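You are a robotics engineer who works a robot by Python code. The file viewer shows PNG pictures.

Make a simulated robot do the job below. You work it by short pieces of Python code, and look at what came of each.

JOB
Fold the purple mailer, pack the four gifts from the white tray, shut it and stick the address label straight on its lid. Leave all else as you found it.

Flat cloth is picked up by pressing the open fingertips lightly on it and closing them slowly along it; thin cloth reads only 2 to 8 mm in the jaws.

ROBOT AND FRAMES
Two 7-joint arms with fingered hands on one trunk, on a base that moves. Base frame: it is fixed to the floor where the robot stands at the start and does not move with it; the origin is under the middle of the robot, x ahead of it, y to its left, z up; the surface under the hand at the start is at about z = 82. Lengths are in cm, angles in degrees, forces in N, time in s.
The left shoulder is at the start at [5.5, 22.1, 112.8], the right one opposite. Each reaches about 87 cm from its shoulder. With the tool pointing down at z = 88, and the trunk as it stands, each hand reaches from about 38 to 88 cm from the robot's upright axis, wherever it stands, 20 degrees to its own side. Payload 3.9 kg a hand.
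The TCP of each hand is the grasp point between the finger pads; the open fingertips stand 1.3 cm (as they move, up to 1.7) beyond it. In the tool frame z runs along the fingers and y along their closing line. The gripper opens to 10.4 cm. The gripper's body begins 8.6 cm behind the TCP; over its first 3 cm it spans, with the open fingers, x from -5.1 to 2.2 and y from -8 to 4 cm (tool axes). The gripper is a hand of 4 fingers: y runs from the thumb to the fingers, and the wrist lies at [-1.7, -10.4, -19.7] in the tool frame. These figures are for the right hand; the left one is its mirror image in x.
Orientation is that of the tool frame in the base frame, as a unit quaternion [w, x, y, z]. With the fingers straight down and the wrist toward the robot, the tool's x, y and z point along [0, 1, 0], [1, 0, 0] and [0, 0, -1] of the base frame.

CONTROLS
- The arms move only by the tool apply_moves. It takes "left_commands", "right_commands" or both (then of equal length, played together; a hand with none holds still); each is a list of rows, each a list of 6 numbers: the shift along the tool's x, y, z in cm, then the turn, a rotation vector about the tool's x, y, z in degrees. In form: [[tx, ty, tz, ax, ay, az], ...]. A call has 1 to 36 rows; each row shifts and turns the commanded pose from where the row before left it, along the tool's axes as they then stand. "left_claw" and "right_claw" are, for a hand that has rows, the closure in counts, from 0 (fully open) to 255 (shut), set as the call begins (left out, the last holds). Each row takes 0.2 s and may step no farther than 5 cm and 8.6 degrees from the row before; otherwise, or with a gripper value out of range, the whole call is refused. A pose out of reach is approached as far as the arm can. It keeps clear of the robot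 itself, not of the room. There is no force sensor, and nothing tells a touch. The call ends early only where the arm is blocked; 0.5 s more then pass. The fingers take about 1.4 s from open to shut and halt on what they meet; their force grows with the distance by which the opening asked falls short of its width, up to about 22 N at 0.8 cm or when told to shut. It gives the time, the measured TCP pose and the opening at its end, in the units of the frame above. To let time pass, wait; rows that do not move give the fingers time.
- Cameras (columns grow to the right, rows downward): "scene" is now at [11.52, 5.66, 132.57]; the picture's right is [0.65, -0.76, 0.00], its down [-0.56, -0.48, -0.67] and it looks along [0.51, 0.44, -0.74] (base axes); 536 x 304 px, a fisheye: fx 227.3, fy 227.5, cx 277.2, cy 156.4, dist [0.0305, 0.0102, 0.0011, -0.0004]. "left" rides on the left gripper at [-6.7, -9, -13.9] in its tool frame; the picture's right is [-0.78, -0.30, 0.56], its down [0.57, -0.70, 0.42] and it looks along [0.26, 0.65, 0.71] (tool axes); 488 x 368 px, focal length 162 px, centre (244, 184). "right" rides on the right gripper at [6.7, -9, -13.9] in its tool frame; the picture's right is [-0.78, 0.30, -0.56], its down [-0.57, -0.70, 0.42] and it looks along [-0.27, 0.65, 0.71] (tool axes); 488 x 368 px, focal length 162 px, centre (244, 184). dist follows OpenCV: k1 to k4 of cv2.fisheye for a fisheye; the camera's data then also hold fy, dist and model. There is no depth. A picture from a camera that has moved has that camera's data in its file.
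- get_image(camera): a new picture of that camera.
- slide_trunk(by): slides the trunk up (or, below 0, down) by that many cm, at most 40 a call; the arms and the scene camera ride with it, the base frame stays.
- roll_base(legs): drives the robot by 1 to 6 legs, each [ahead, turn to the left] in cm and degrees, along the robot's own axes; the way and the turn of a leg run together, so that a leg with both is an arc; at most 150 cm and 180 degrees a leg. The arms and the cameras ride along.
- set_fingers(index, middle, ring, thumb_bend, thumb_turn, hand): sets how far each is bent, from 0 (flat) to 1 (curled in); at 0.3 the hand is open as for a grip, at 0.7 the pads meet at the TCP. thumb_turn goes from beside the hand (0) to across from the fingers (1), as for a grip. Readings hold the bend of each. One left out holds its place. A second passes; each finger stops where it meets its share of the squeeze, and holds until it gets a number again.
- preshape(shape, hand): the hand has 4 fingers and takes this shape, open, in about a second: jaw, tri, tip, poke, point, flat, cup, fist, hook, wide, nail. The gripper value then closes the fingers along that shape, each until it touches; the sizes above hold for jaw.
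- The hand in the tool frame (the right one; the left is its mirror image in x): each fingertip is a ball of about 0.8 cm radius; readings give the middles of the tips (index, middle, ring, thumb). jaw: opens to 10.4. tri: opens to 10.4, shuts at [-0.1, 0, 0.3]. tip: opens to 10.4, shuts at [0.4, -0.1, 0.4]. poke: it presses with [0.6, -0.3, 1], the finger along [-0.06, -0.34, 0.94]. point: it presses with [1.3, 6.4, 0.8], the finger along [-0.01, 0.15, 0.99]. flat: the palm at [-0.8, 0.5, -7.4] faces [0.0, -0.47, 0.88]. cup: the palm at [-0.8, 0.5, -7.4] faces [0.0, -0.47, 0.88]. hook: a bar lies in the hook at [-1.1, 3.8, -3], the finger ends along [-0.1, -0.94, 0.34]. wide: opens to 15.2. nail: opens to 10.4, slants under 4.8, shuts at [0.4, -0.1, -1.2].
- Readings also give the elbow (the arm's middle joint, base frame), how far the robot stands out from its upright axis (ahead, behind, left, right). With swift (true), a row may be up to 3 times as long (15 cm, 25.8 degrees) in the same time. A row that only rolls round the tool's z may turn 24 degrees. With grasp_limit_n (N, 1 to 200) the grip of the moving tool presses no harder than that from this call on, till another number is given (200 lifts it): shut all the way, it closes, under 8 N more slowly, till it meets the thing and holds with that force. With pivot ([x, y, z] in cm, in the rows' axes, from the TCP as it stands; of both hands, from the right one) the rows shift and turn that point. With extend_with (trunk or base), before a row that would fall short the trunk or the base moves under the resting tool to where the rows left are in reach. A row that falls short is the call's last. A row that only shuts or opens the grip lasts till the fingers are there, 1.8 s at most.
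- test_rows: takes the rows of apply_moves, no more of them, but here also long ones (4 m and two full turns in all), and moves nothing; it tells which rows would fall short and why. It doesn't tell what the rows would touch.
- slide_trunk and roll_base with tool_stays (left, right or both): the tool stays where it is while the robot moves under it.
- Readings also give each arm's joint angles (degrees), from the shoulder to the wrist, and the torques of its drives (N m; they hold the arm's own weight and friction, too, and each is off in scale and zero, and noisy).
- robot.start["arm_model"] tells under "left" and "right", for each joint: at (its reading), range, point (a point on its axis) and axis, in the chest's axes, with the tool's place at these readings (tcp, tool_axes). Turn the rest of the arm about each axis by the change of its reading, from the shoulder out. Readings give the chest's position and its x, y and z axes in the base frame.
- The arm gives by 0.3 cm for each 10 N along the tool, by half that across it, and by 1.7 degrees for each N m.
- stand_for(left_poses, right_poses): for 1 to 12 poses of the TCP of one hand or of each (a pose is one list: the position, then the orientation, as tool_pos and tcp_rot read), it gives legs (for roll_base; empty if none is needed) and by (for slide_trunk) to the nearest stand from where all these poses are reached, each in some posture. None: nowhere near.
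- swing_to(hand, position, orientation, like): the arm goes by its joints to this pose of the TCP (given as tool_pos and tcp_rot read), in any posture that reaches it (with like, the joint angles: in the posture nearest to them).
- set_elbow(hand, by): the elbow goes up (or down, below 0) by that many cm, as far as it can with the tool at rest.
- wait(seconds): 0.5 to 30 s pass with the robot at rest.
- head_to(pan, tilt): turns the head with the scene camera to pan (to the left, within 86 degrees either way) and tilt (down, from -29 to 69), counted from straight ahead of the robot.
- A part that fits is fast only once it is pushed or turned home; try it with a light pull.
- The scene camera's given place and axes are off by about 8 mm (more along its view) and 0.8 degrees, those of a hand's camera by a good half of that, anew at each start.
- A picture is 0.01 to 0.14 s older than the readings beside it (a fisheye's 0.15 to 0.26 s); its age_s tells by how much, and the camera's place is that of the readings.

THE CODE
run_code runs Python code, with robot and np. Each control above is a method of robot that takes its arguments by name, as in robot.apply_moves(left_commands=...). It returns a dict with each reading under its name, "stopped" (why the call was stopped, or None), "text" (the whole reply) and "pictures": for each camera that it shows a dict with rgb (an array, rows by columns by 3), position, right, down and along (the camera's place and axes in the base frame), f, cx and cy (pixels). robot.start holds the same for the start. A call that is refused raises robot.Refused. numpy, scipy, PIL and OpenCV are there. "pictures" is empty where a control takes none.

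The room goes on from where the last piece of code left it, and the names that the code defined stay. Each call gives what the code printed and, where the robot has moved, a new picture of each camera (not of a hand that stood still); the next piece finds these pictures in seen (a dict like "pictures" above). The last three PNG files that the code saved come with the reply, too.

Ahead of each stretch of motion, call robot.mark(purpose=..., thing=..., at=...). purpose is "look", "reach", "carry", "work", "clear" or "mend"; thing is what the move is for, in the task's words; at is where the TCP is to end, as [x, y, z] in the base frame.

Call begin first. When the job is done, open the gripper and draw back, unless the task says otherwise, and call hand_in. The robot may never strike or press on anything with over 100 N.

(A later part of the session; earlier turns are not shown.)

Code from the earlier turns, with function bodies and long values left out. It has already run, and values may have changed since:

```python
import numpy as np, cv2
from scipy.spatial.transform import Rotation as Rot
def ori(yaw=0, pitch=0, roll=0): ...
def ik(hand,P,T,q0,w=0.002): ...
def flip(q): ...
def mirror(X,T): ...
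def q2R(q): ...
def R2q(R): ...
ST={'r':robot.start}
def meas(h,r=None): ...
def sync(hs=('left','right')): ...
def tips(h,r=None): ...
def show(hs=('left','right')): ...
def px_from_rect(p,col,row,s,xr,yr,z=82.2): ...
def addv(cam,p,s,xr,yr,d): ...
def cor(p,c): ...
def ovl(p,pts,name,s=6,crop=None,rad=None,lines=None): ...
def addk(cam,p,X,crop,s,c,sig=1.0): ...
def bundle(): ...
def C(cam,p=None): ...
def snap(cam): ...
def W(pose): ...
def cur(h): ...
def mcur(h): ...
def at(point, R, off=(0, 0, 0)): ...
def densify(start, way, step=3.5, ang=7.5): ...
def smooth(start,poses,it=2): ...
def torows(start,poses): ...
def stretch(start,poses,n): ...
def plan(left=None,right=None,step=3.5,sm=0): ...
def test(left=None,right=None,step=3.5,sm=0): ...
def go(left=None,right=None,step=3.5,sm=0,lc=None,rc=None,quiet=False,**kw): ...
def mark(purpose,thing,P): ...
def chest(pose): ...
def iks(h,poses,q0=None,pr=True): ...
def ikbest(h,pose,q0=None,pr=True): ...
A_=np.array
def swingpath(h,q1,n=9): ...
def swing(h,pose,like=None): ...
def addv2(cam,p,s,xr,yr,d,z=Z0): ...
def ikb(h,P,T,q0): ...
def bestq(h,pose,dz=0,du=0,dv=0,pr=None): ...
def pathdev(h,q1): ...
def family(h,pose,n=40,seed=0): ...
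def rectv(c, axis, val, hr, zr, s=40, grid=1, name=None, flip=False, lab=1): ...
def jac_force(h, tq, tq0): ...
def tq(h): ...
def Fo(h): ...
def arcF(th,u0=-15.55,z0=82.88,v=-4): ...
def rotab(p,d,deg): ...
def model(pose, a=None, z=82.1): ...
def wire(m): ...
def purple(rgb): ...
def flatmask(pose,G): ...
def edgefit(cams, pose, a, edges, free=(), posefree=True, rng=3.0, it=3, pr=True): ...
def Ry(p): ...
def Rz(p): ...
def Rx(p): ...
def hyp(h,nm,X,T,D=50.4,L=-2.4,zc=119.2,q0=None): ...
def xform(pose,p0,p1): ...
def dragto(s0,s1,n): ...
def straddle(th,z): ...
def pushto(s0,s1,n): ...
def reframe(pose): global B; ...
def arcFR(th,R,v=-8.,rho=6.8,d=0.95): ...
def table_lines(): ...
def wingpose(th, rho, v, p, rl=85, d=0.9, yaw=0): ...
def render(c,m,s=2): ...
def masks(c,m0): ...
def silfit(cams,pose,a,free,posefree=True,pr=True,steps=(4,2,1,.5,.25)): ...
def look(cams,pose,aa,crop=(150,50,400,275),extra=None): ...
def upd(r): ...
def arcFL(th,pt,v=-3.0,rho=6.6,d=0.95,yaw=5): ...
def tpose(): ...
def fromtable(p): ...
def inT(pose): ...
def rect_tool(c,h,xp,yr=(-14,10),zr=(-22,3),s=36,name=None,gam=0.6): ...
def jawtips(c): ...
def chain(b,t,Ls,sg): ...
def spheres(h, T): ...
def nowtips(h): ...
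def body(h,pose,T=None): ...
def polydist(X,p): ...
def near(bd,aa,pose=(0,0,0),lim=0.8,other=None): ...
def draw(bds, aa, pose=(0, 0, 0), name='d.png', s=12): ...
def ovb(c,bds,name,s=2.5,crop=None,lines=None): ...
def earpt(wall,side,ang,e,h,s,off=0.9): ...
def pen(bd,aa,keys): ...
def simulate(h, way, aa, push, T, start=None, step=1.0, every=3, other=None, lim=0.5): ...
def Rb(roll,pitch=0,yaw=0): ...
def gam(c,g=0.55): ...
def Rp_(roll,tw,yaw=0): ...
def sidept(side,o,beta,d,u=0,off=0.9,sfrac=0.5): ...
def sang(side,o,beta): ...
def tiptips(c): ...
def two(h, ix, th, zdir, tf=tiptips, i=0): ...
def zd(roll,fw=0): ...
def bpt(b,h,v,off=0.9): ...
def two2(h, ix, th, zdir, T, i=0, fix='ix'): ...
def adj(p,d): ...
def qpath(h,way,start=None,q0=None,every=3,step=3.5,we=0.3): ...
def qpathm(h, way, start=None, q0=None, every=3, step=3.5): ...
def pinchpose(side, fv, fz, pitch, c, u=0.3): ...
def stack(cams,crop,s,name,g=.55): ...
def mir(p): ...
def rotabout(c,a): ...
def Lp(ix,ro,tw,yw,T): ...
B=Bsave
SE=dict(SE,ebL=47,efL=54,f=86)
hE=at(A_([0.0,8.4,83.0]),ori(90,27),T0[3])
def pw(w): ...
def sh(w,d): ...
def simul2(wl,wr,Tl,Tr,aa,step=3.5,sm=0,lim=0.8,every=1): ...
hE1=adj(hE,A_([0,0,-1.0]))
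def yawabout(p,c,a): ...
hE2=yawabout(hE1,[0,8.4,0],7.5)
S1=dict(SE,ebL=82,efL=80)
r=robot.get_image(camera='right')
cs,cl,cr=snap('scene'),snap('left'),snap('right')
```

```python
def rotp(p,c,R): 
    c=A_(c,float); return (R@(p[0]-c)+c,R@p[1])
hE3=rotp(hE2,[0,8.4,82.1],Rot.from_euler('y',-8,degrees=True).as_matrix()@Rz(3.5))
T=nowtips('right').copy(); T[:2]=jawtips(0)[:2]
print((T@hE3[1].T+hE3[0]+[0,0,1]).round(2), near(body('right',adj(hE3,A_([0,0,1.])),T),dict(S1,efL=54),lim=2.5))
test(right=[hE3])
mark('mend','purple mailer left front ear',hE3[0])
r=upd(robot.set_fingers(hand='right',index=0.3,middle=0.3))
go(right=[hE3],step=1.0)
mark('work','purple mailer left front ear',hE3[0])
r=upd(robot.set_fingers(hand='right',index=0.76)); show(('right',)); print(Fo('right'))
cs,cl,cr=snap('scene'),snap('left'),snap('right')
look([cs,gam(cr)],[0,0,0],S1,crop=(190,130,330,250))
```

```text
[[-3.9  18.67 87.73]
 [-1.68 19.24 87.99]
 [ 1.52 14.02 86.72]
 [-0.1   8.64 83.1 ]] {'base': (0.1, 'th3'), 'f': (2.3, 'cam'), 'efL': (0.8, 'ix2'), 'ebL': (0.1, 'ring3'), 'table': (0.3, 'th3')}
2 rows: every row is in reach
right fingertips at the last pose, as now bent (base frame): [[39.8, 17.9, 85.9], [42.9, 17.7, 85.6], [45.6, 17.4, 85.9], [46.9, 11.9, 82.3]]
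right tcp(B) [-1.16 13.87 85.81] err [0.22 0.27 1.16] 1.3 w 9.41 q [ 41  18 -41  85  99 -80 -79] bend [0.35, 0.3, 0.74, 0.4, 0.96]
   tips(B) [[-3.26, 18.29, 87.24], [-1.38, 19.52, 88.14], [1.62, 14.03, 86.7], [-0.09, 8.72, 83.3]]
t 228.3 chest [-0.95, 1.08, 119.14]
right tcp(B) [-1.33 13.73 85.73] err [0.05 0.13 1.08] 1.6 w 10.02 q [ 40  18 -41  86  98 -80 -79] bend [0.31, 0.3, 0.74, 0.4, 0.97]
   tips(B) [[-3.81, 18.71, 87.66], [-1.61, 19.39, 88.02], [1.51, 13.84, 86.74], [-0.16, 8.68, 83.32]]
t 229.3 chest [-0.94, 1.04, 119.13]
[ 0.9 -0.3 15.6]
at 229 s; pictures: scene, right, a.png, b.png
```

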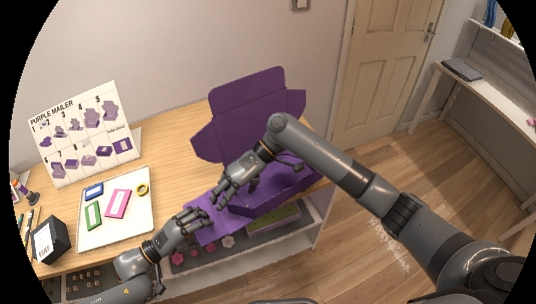

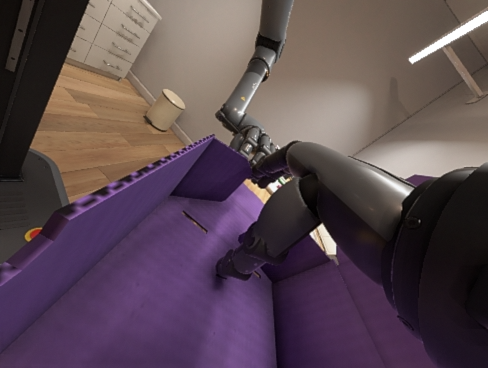

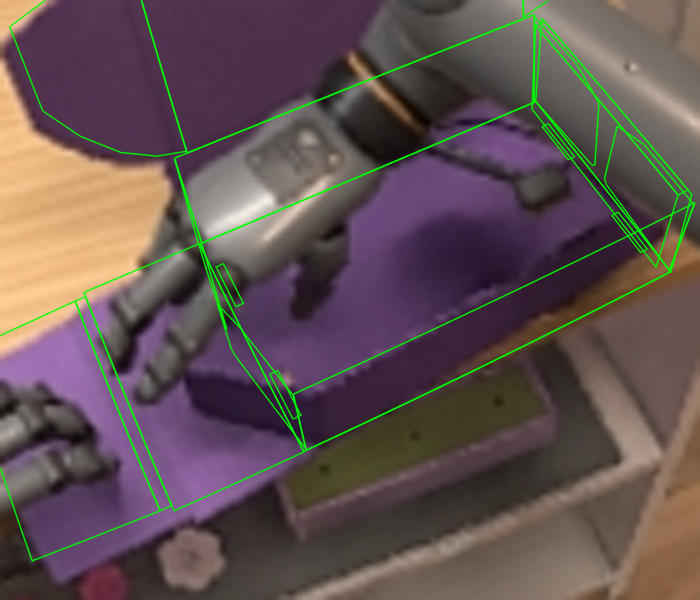

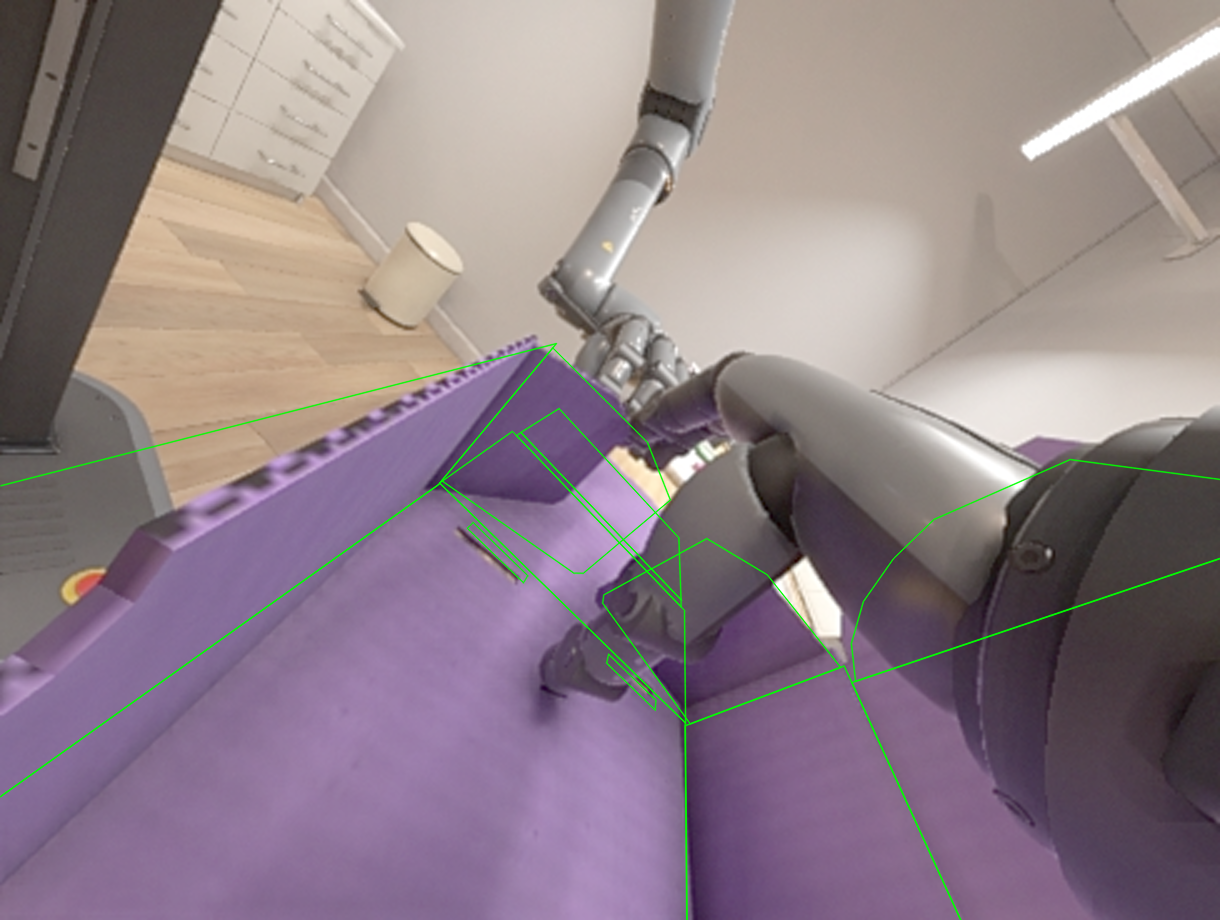

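```python
cs,cl,cr=snap('scene'),snap('left'),snap('right')
p0=rotabout([0,8.6],6)
bp,aa=silfit([cs,cr],p0,dict(S1,efL=52),['efL','b','f'])
look([cs,gam(cr),gam(cl)],bp,aa,crop=(170,50,350,260))
print(ST['r']['text'][-1500:])
```

```text
pose [ 0.71 -0.33  6.3 ] {'efL': 50.0, 'b': 84.0, 'f': 86.0} cost 4216
clock: 229.3
left_tool_pos: [34.14, 23.35, 83.64]
left_tcp_rot: [0.401, 0.834, 0.34, 0.166]
left_gripper_width: 5.1
left_shape: jaw
left_bend: [0.51, 0.5, 0.5, 0.5, 1.0]
left_fingertips: [[-1.06, 3.31, 0.36], [1.07, 3.41, 0.34], [3.13, 3.29, 0.11], [0.1, -3.42, 0.35]]
left_joint angles: [-29.1, 71.2, -33.3, 119.3, 20.9, 37.7, 11.2]
left_joint torques: [1.77, 8.18, 4.75, 5.57, -0.51, 1.2, 0.08]
left_elbow: [-5.43, 49.81, 109.48]
right_tool_pos: [43.35, 15.68, 85.73]
right_tcp_rot: [-0.007, -0.35, 0.911, 0.218]
right_gripper_width: 10.02
right_shape: fingers
right_bend: [0.31, 0.3, 0.74, 0.4, 0.97]
right_fingertips: [[1.21, 5.76, 0.24], [-1.1, 6.0, 0.31], [-2.92, -0.14, -0.73], [0.14, -5.71, 0.1]]
right_joint angles: [40.5, 18.1, -41.1, 85.7, 98.3, -79.8, -79.0]
right_joint torques: [7.91, 2.97, 1.68, 1.33, -0.99, -0.29, -0.3]
right_elbow: [30.33, -23.32, 99.62]
trunk travel left (down, up): [-64.5, 29.5]
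robot x, y, heading: [-0.92, 0.75, 4.7]
stands out: [60.8, 23.5, 56.5, 34.5]
chest position: [-0.94, 1.04, 119.13]
chest axes: [[0.9966, 0.0821, 0.0019], [-0.0821, 0.9966, 0.0003], [-0.0019, -0.0005, 1.0]]
head pan, tilt: [-4.1, 50.1]
at 229 s; pictures: a.png, b.png, c.png
```

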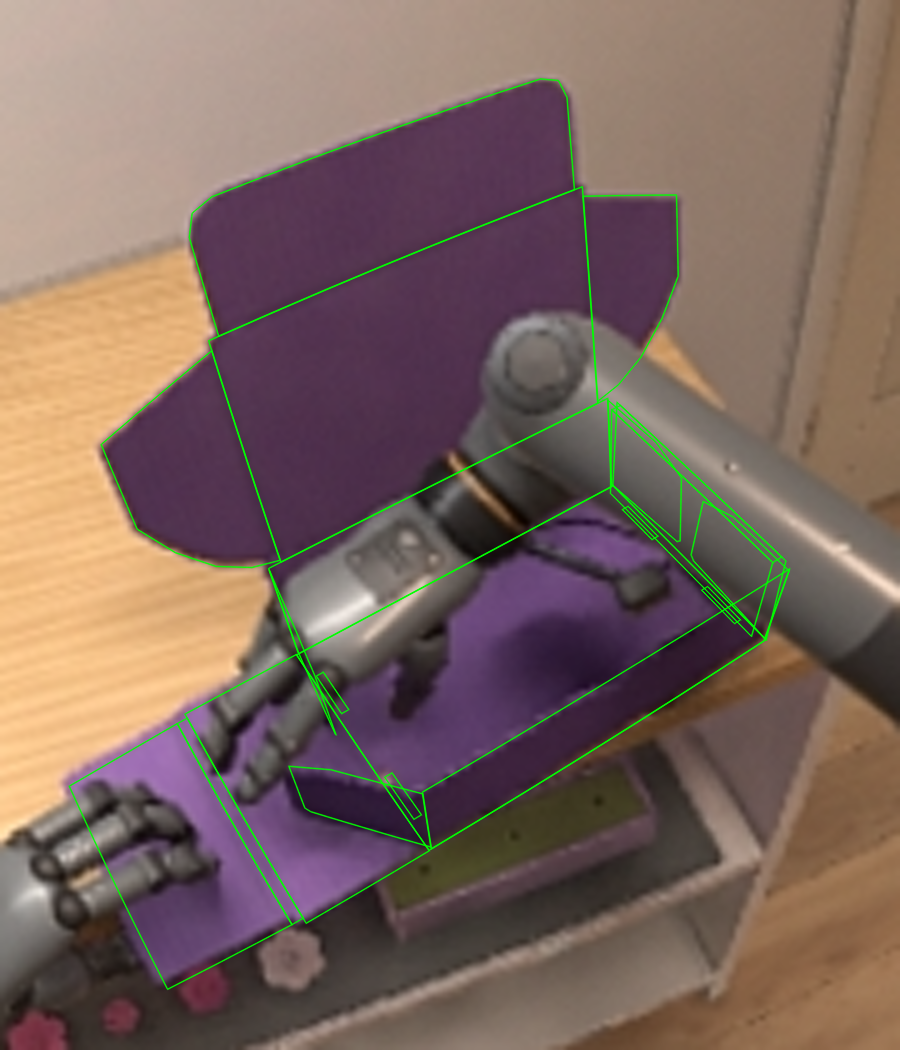

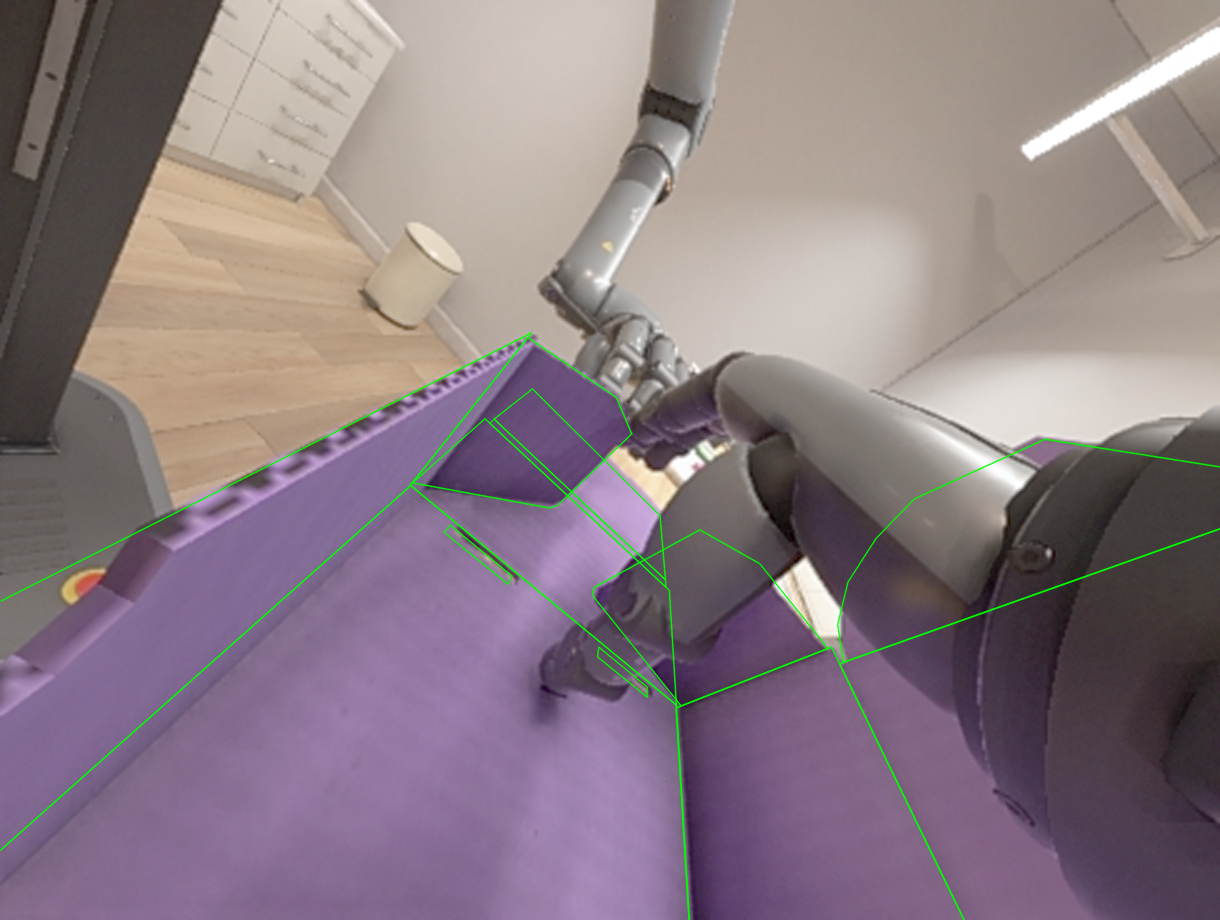

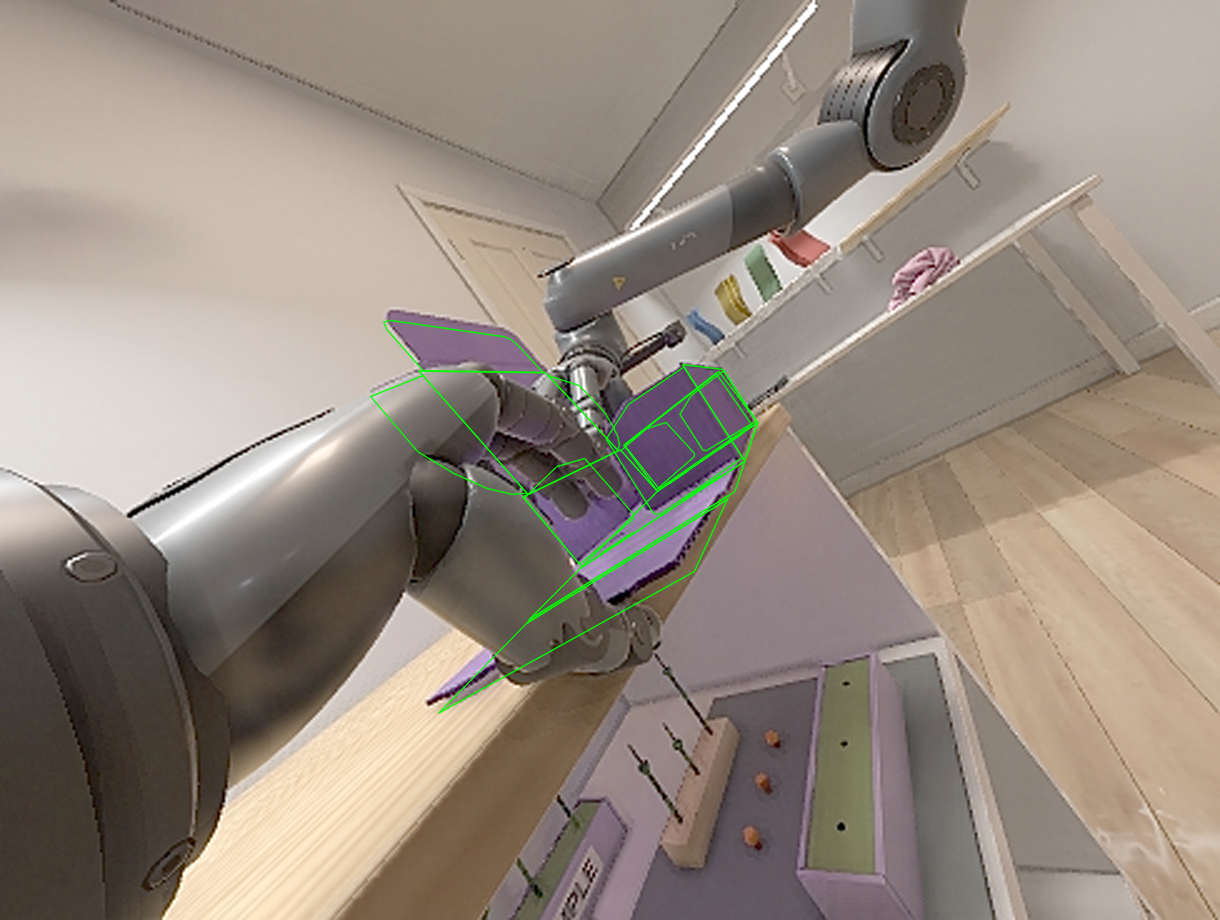

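```python
bp2=edgefit([cs],bp,aa,[('t',1),('t',4),('t',7),('wL',2),('wL',3),('wL',5),('wR',4),('wR',5),('iL',2),('oL',0),('iL',0),('f',3)],free=('b',))
reframe(bp); print(tpose())
show()
S1=dict(aa)
P,R=mcur('right'); T0=nowtips('right').copy()
th=B.l(tips('right'))[3]
for dy in (0,4,7,10):
    p=rotp((P,R),[th[0],th[1],82.1],Rz(dy))
    for c in range(0,256,8):
        T=T0.copy(); T[0]=jawtips(c)[0]
        X,r_,n=body('right',p,T); ii=[i for i in range(len(n)) if n[i].startswith('ix')]
        pol=model((0,0,0),S1)['efL']; d=polydist(X[ii],pol)-r_[ii]-.1; k=d.argmin()
        if d[k]<0.05:
            x=X[ii][k]; g=A_([ (polydist(x[None]+e*0.01,pol)-polydist(x[None],pol))[0]/0.01 for e in np.eye(3)])
            nrm=A_([-np.cos(np.radians(50)),np.sin(np.radians(50)),0])
            print(dy,c,n[ii[k]],x.round(2),'normal',g.round(2),'face comp',round(g@nrm,2),'ring',(T[2]@p[1].T+p[0]).round(2), near((X,r_,n),S1,lim=2).get('lid')); break
```

```text
fit [ 0.99 -0.2   5.77 84.81] n [93] rms 0.37
[-10.96  -9.67  11.5 ]
left tcp(B) [-3.48 25.8  83.64] err [-0.18  0.03  0.24] 0.6 w 5.1 q [-29  71 -33 119  21  38  11] bend [0.51, 0.5, 0.5, 0.5, 1.0]
   tips(B) [[-4.18, 23.32, 86.0], [-2.07, 23.6, 86.1], [-0.07, 24.16, 86.16], [-3.65, 27.66, 80.75]]
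right tcp(B) [-0.49 14.2  85.73] err [0.06 0.12 1.08] 1.6 w 10.02 q [ 40  18 -41  86  98 -80 -79] bend [0.31, 0.3, 0.74, 0.4, 0.97]
   tips(B) [[-2.4, 19.42, 87.66], [-0.15, 19.85, 88.02], [2.35, 14.0, 86.74], [0.13, 9.05, 83.32]]
t 229.3 chest [-0.94, 1.04, 119.13]
0 112 ix3 [-2.14 17.63 88.3 ] normal [0.56 0.83 0.04] face comp 0.28 ring [ 2.35 14.   86.74] None
4 88 ix3 [-2.84 17.75 88.5 ] normal [-0.19  0.98 -0.01] face comp 0.87 ring [ 2.   14.14 86.74] None
7 88 ix3 [-3.3  17.58 88.5 ] normal [-0.64  0.77 -0.04] face comp 1.0 ring [ 1.73 14.23 86.74] None
10 104 ix3 [-3.41 17.23 86.82] normal [-0.64  0.77 -0.04] face comp 1.0 ring [ 1.45 14.31 86.74] None
at 229 s; pictures: none, as the robot has not moved
```

```python
hE4=rotp(cur('right'),[th[0],th[1],82.1],Rz(6.5))
test(right=[hE4])
mark('work','purple mailer left front ear',hE4[0])
go(right=[hE4],step=1.0)
r=upd(robot.set_fingers(hand='right',index=0.76)); show(('right',)); print(Fo('right'))
cs,cl,cr=snap('scene'),snap('left'),snap('right')
S1=dict(S1,efL=78,ebL=78)
look([cs,gam(cr)],[0,0,0],S1,crop=(170,50,350,260))
```

```text
1 rows: every row is in reach
right fingertips at the last pose, as now bent (base frame): [[38.0, 17.7, 86.9], [39.4, 19.5, 87.2], [45.2, 17.0, 85.8], [46.9, 11.9, 82.3]]
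right tcp(B) [-1.01 14.07 85.67] err [0.1  0.1  1.02] 1.7 w 10.27 q [ 43  16 -41  81 101 -86 -84] bend [0.28, 0.3, 0.74, 0.4, 0.97]
   tips(B) [[-3.68, 19.25, 87.75], [-1.31, 19.73, 87.94], [1.83, 14.2, 86.67], [0.15, 9.12, 83.3]]
t 230.0 chest [-0.94, 0.99, 119.13]
right tcp(B) [-1.01 14.06 85.67] err [0.1  0.09 1.02] 1.6 w 6.3 q [ 43  16 -41  81 101 -86 -84] bend [0.56, 0.3, 0.74, 0.4, 0.97]
   tips(B) [[-2.46, 16.18, 85.75], [-1.34, 19.72, 87.94], [1.82, 14.2, 86.68], [0.1, 9.04, 83.35]]
t 231.4 chest [-0.94, 1.01, 119.13]
[-2.3 -2.1 16.7]
at 232 s; pictures: scene, right, a.png, b.png
```

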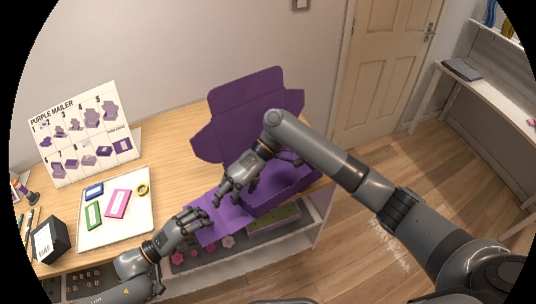

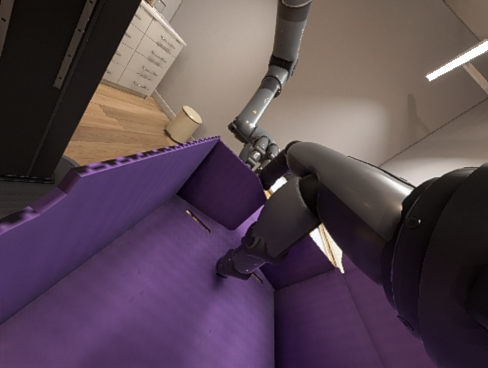

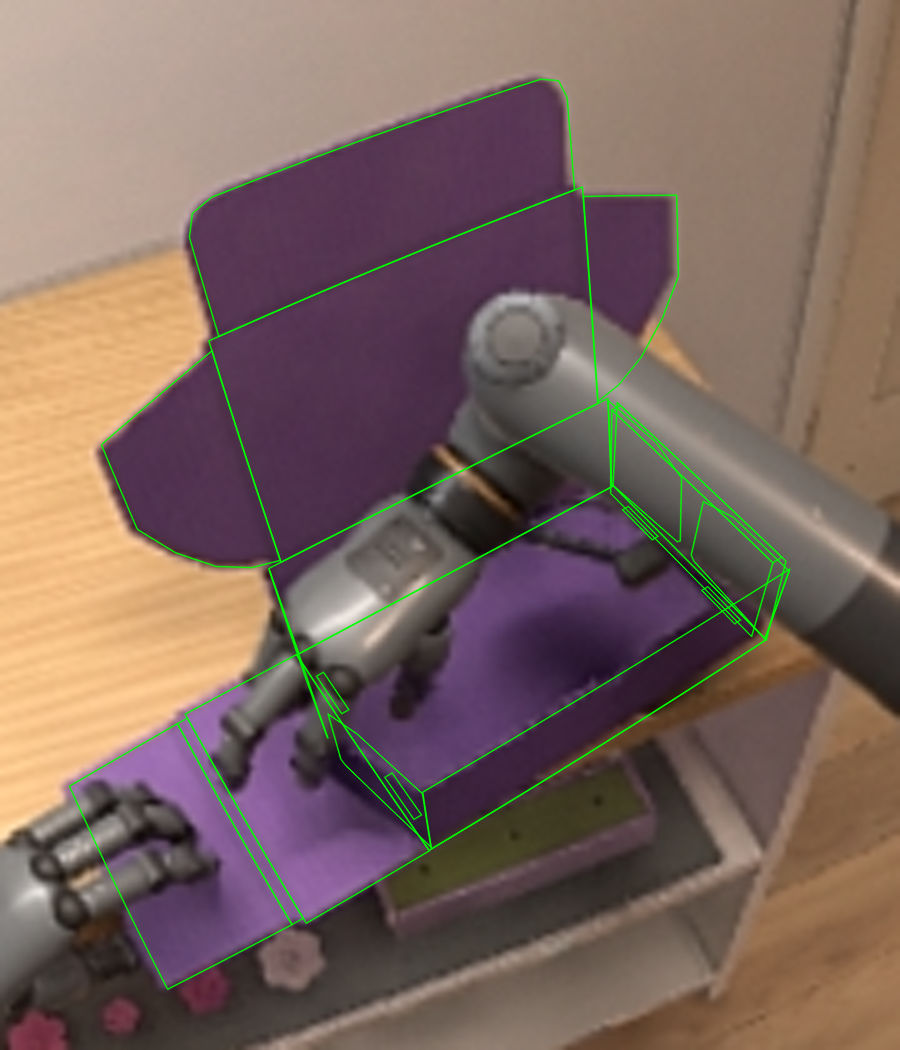

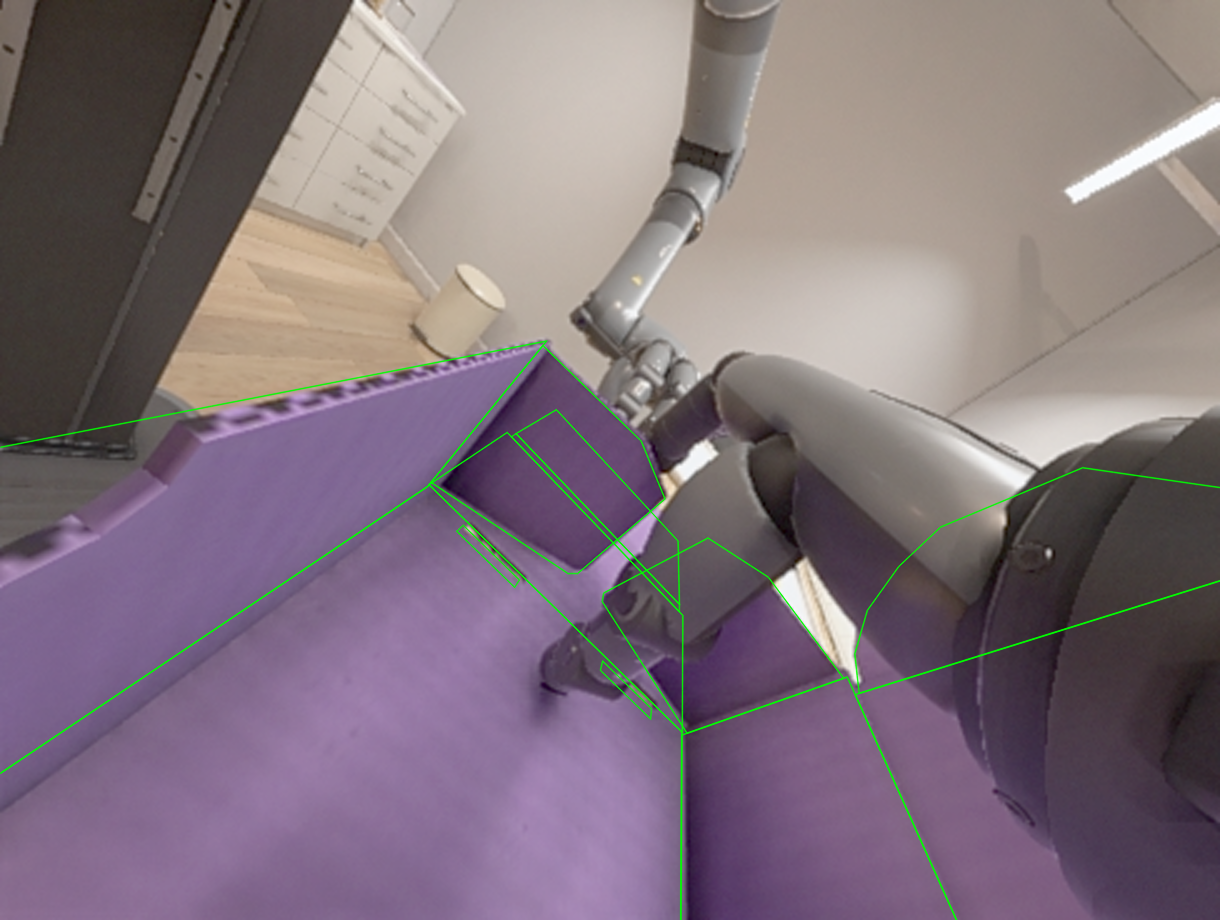

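```python
TL=jawtips(130); thL=TL[3]*[-1,1,1]
def thp(o,d,yaw,pitch,u=-4.4,beta=0): return at(sidept(1,o,beta,d,u),ori(yaw,pitch),thL)
wLs=[thp(-1.5,5.4,-80,52),thp(12,5.3,-80,52),thp(27,5.2,-80,47),thp(40,5.2,-81,40),thp(52,5.2,-82,32)]
TR=nowtips('right').copy(); TR[0]=[0.7,-0.2,-0.8]; TR[1]=[-1.1,0.3,-0.3]
bR=body('right',mcur('right'),TR)
S2=dict(S1,efL=85,ebL=82,oL=0)
a_=simulate('left',wLs,S2,{'oL':['oL','sL','iL']},130,other=bR,every=2,lim=0.8)
for o in (40,45,50,55): print(o,near(bR,dict(S2,oL=o),lim=1.0))
test(left=wLs,step=2.0,sm=1); qpathm('left',wLs)
draw([body('left',wLs[-1],130),bR],a_)
```

```text
0 [-3.7 25.  83.5] {'oL': 0} {'iL': (0.1, 'th3')}
2 [-4.1 24.2 84.5] {'oL': 5} {'iL': (0.1, 'th2')}
4 [-4.1 24.1 86.1] {'oL': 10} {'iL': (0.1, 'th2')}
6 [-4.1 23.8 87.7] {'oL': 16} {'iL': (0.1, 'th3')}
8 [-4.  23.1 89.3] {'oL': 24} {'iL': (0.2, 'th3')}
10 [-4.  22.3 90.8] {'oL': 31} {'iL': (0.2, 'th3')}
12 [-4.  21.4 92. ] {'oL': 37} {'iL': (0.1, 'th3')}
14 [-4.  20.2 93.2] {'oL': 44} {'iL': (0.0, 'th3'), 'hand': (2.0, 'mid3', 'mid1')}
16 [-4.  18.7 94.4] {'oL': 53} {'iL': (0.2, 'th3'), 'hand': (1.2, 'mid3', 'mid1')}
40 {'base': (0.3, 'th3'), 'efL': (-0.2, 'ix3'), 'ebL': (0.3, 'ring3'), 'oL': (0.9, 'mid3'), 'table': (0.5, 'th3')}
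45 {'base': (0.3, 'th3'), 'efL': (-0.2, 'ix3'), 'ebL': (0.3, 'ring3'), 'oL': (0.5, 'mid3'), 'table': (0.5, 'th3')}
50 {'base': (0.3, 'th3'), 'efL': (-0.2, 'ix3'), 'ebL': (0.3, 'ring3'), 'oL': (0.1, 'mid3'), 'sL': (0.6, 'mid2'), 'table': (0.5, 'th3')}
55 {'base': (0.3, 'th3'), 'efL': (-0.2, 'ix3'), 'ebL': (0.3, 'ring3'), 'oL': (-0.4, 'mid2'), 'sL': (0.1, 'mid2'), 'iL': (0.4, 'mid2'), 'table': (0.5, 'th3')}
9 rows: every row is in reach
left fingertips at the last pose, as now bent (base frame): [[39.3, 14.2, 95.9], [40.8, 15.6, 96.0], [42.2, 17.2, 96.2], [36.0, 19.1, 92.5]]
   0 [-29  68 -34 121  21  35   9] 0.0
   3 [-37  73 -20 135  24  21  13] 0.0
   6 [-24  83 -20 143  10  -2  42] 0.02
at 233 s; pictures: scene, d.png
```

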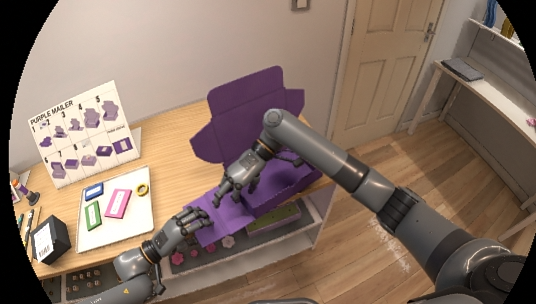

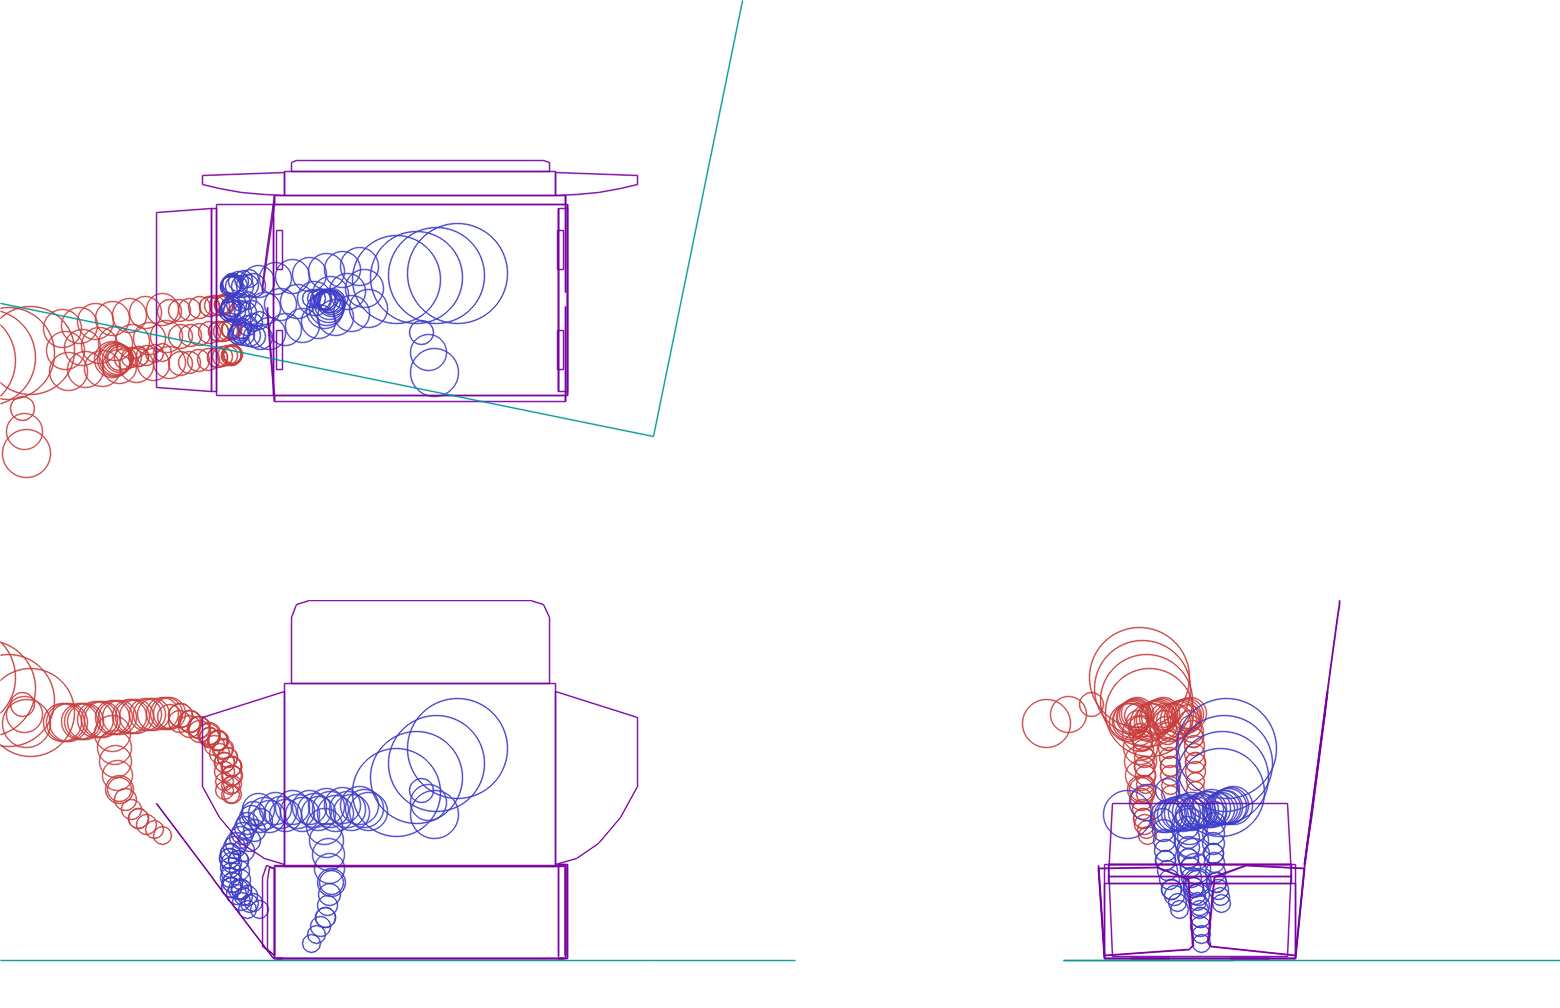

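```python
for yw,pt in ((-92,42),(-100,42),(-95,50)):
    w=[thp(-1.5,5.4,-81,52),thp(12,5.3,-83,52),thp(27,5.2,(-81+yw)/2,(52+pt)/2+2),thp(40,5.2,(-81+3*yw)/4,(52+3*pt)/4),thp(51,5.2,yw,pt)]
    print(yw,pt); qpathm('left',w,every=4)
    print(near(body('left',w[-1],130),dict(S2,oL=51),other=bR))
```

```text
-92 42
   0 [-28  69 -35 120  21  35  10] 0.0
   4 [-27  85 -23 136  23  23  22] 0.0
   5 [-20  89 -26 138  23  20  27] 0.0
{'iL': (0.0, 'th3'), 'hand': (2.2, 'ring3', 'mid1')}
-100 42
   0 [-28  69 -35 120  21  35  10] 0.0
   4 [-19  89 -31 132  19  30  28] 0.0
   5 [ -7  92 -37 132  14  29  37] 0.01
{'iL': (0.0, 'th3'), 'hand': (2.1, 'ring3', 'mid1')}
-95 50
   0 [-28  69 -35 120  21  35  10] 0.0
   4 [-25  84 -28 131  21  32  22] 0.0
   5 [-18  86 -30 132  20  31  27] 0.0
{'iL': (0.0, 'th3')}
at 233 s; pictures: none, as the robot has not moved
```

```python
yw,pt=-92,42
wLs=[thp(-1.5,5.4,-81,52),thp(12,5.3,-83,52),thp(27,5.2,(-81+yw)/2,(52+pt)/2+2),thp(40,5.2,(-81+3*yw)/4,(52+3*pt)/4),thp(50,5.2,yw,pt)]
test(left=wLs,step=1.8,sm=1)
mark('work','purple mailer left side wall',wLs[-1][0])
r=upd(robot.set_fingers(hand='right',middle=0.75))
go(left=wLs,step=1.8,sm=1); show(('right',)); print(Fo('right'),Fo('left'))
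cs,cl,cr=snap('scene'),snap('left'),snap('right')
S2=dict(S2,oL=48)
look([cs,gam(cl),gam(cr)],[0,0,0],S2,crop=(170,50,350,260))
```

```text
9 rows: every row is in reach
left fingertips at the last pose, as now bent (base frame): [[37.8, 14.6, 96.6], [39.6, 15.7, 96.6], [41.2, 17.1, 96.8], [35.8, 19.4, 92.2]]
left tcp(B) [-4.49 19.3  94.82] err [-0.01 -0.09  0.34] 0.3 w 5.03 q [-20  90 -26 138  26  20  25] bend [0.51, 0.5, 0.5, 0.51, 1.0]
   tips(B) [[-5.63, 16.63, 96.76], [-3.5, 16.5, 96.84], [-1.44, 16.68, 96.93], [-4.53, 21.63, 92.27]]
t 237.1 chest [-0.85, 0.96, 119.27]
right tcp(B) [-1.01 14.06 85.66] err [0.1  0.09 1.01] 1.6 w 3.68 q [ 43  16 -41  81 101 -86 -84] bend [0.76, 0.75, 0.74, 0.4, 0.97]
   tips(B) [[-1.6, 13.28, 85.95], [0.11, 13.87, 86.26], [1.82, 14.2, 86.67], [0.17, 9.11, 83.29]]
t 237.1 chest [-0.85, 0.96, 119.27]
[-2.4 -2.4 16.6] [-6.7  8.9 -0. ]
at 237 s; pictures: scene, left, a.png, b.png, c.png
```

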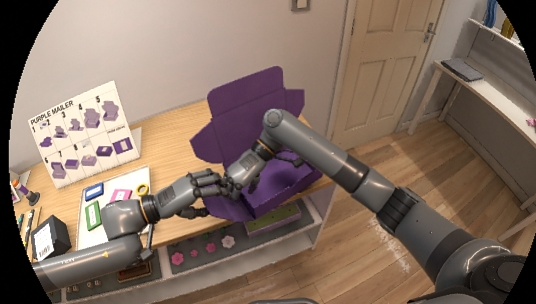

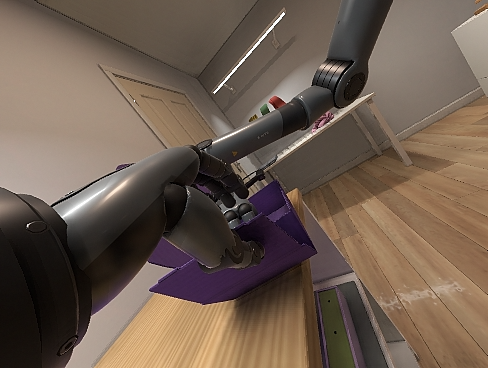

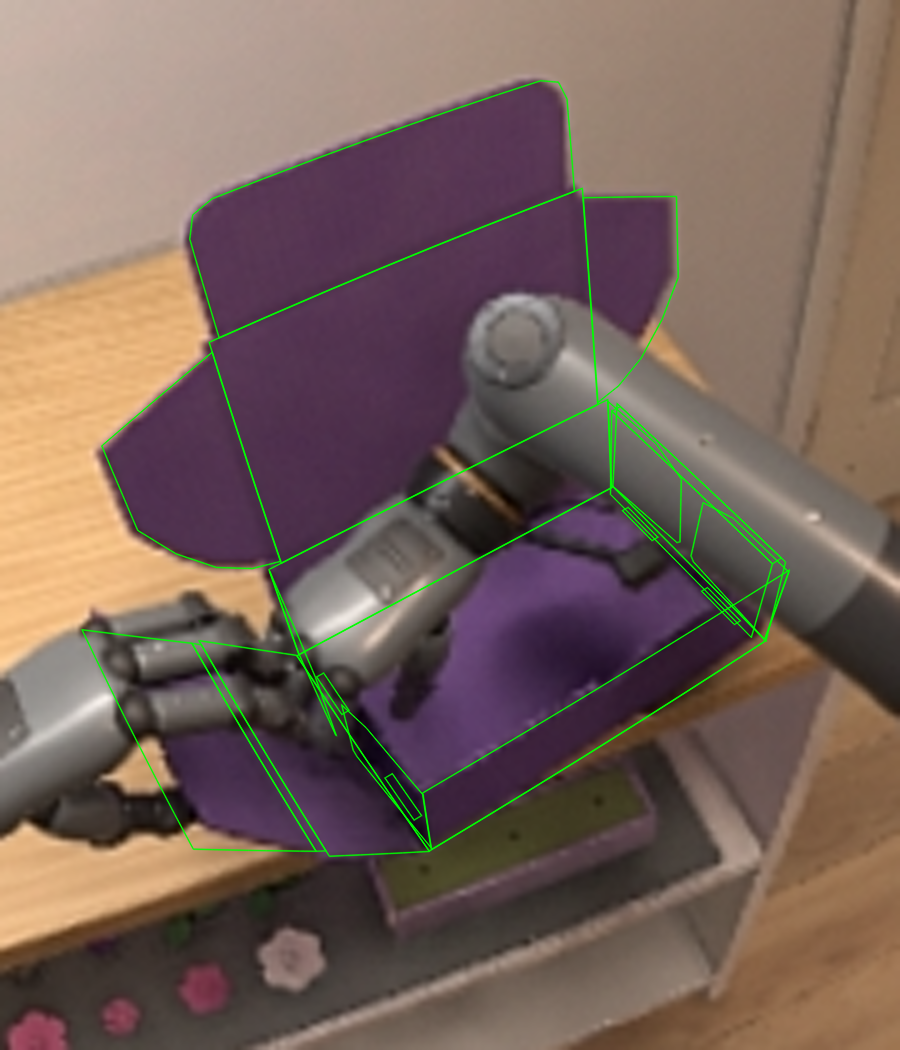

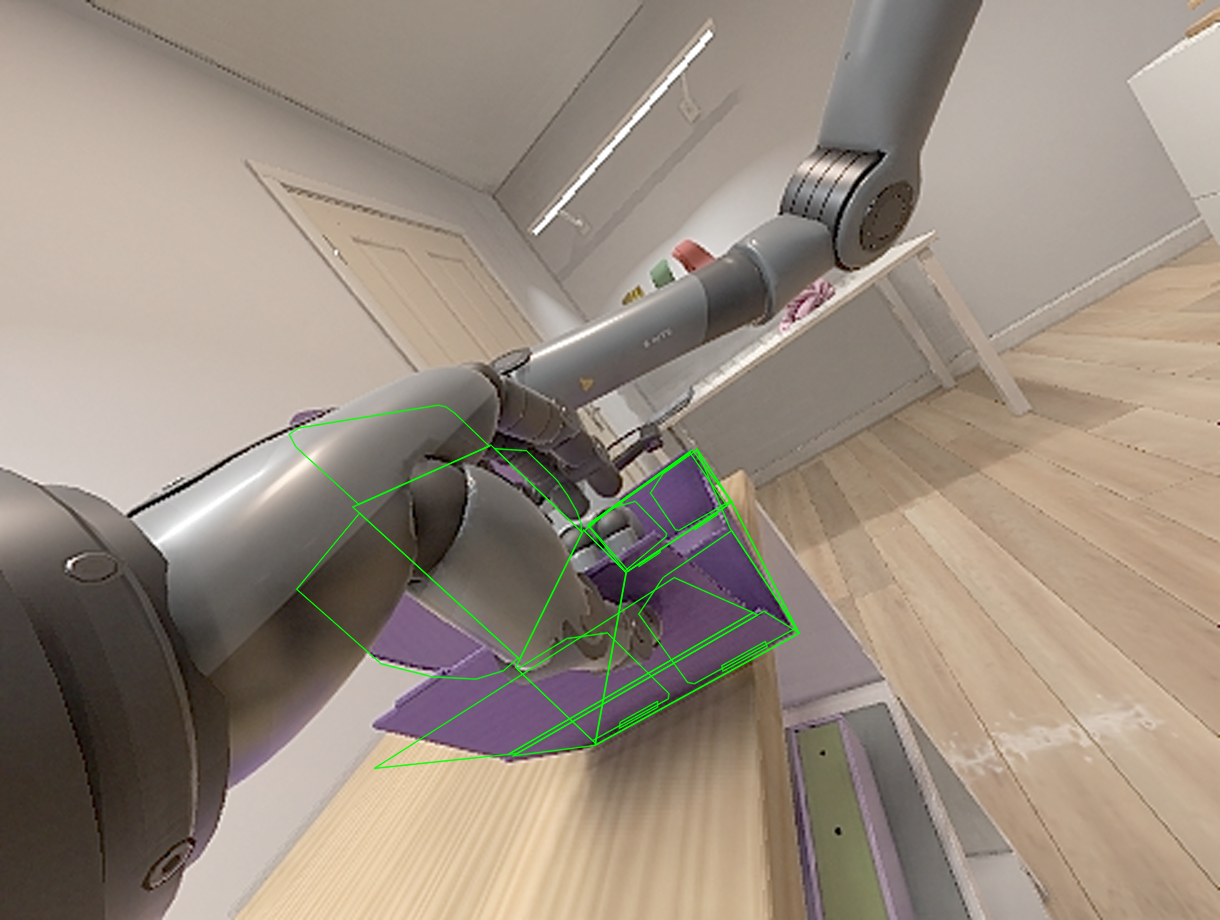

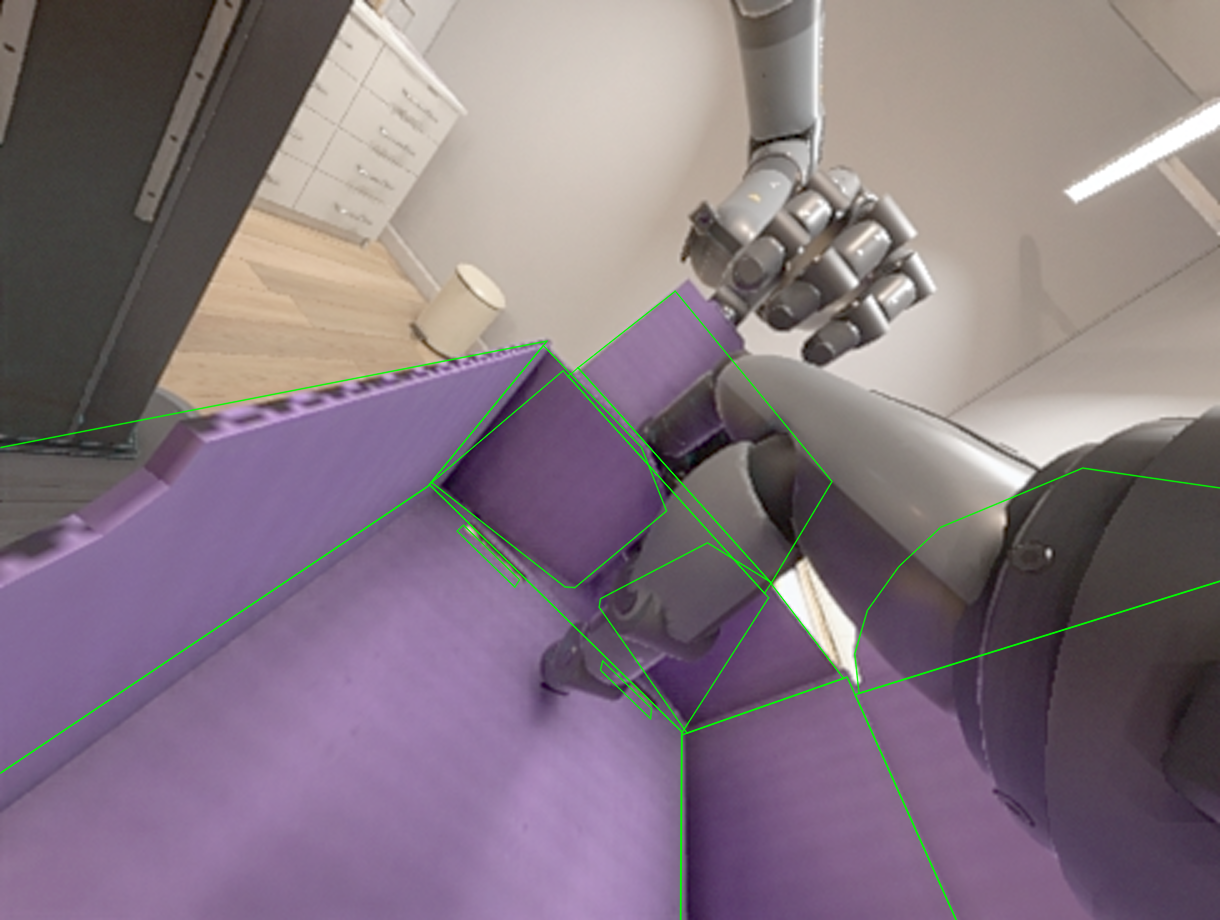

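```python
def fp(v,z,pitch,c=130,u=1.5,yaw=-90): return at(A_([u,v,z]),ori(yaw,pitch),jawtips(c)[1]*[-1,1,1])
def fs(o,beta,d,pitch,c=130,u=1.5): p=sidept(1,o,beta,d,u); return fp(p[1],p[2],pitch,c,u)
print(sidept(1,36,3,7.85,off=0),sidept(1,30,0,7.85,off=0),sidept(1,40,6,7.85,off=0))
wLo=[fp(22,96.4,44,u=-2),fp(28,94.8,48,u=0),fp(28.6,91,52,u=1),fp(26.2,89.0,53),fs(38,3,5.8,52)]
bR=body('right',mcur('right'))
for o,b in ((30,0),(38,4)):
    print('rest',o,b); simulate('left',wLo,dict(S2,**sang(1,o,b)),{},130,every=3,lim=0.6)
test(left=wLo,sm=1); qpathm('left',wLo)
draw([body('left',wLo[-1],130),bR],dict(S2,**sang(1,39,3)))
```

```text
[ 0.   25.26 92.08] [ 0.   26.45 90.3 ] [ 0.   24.23 93.27]
rest 30 0
0 [-4.3 20.3 94.5] {} {}
3 [-3.6 22.9 94.4] {} {}
6 [-2.8 25.5 94.1] {} {}
9 [-2.  28.  93.3] {} {}
12 [-1.1 30.5 92.6] {} {}
15 [-0.5 30.8 90.2] {} {}
18 [ 0.  30.4 88.1] {} {}
21 [ 0.4 28.5 86.6] {} {'iL': (-0.4, 'mid3')}
24 [ 0.4 26.3 88.1] {} {'iL': (0.5, 'ix3')}
rest 38 4
0 [-4.3 20.3 94.5] {} {'iL': (-0.5, 'th3')}
3 [-3.6 22.9 94.4] {} {'iL': (-0.1, 'th3')}
6 [-2.8 25.5 94.1] {} {}
9 [-2.  28.  93.3] {} {}
12 [-1.1 30.5 92.6] {} {}
15 [-0.5 30.8 90.2] {} {}
18 [ 0.  30.4 88.1] {} {}
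21 [ 0.4 28.5 86.6] {} {}
24 [ 0.4 26.3 88.1] {} {'iL': (-0.7, 'mid3')}
8 rows: every row is in reach
left fingertips at the last pose, as now bent (base frame): [[37.6, 23.4, 90.7], [39.3, 24.6, 90.8], [40.9, 26.1, 90.9], [35.9, 27.5, 85.5]]
   0 [-32  92 -17 136  26  26  24] 0.01
   3 [-49  91  -6 123  21  48  26] 0.0
   6 [-23  77 -31 110  12  51  28] 0.0
   7 [-22  78 -30 114  12  46  30] 0.0
at 237 s; pictures: scene, d.png
```

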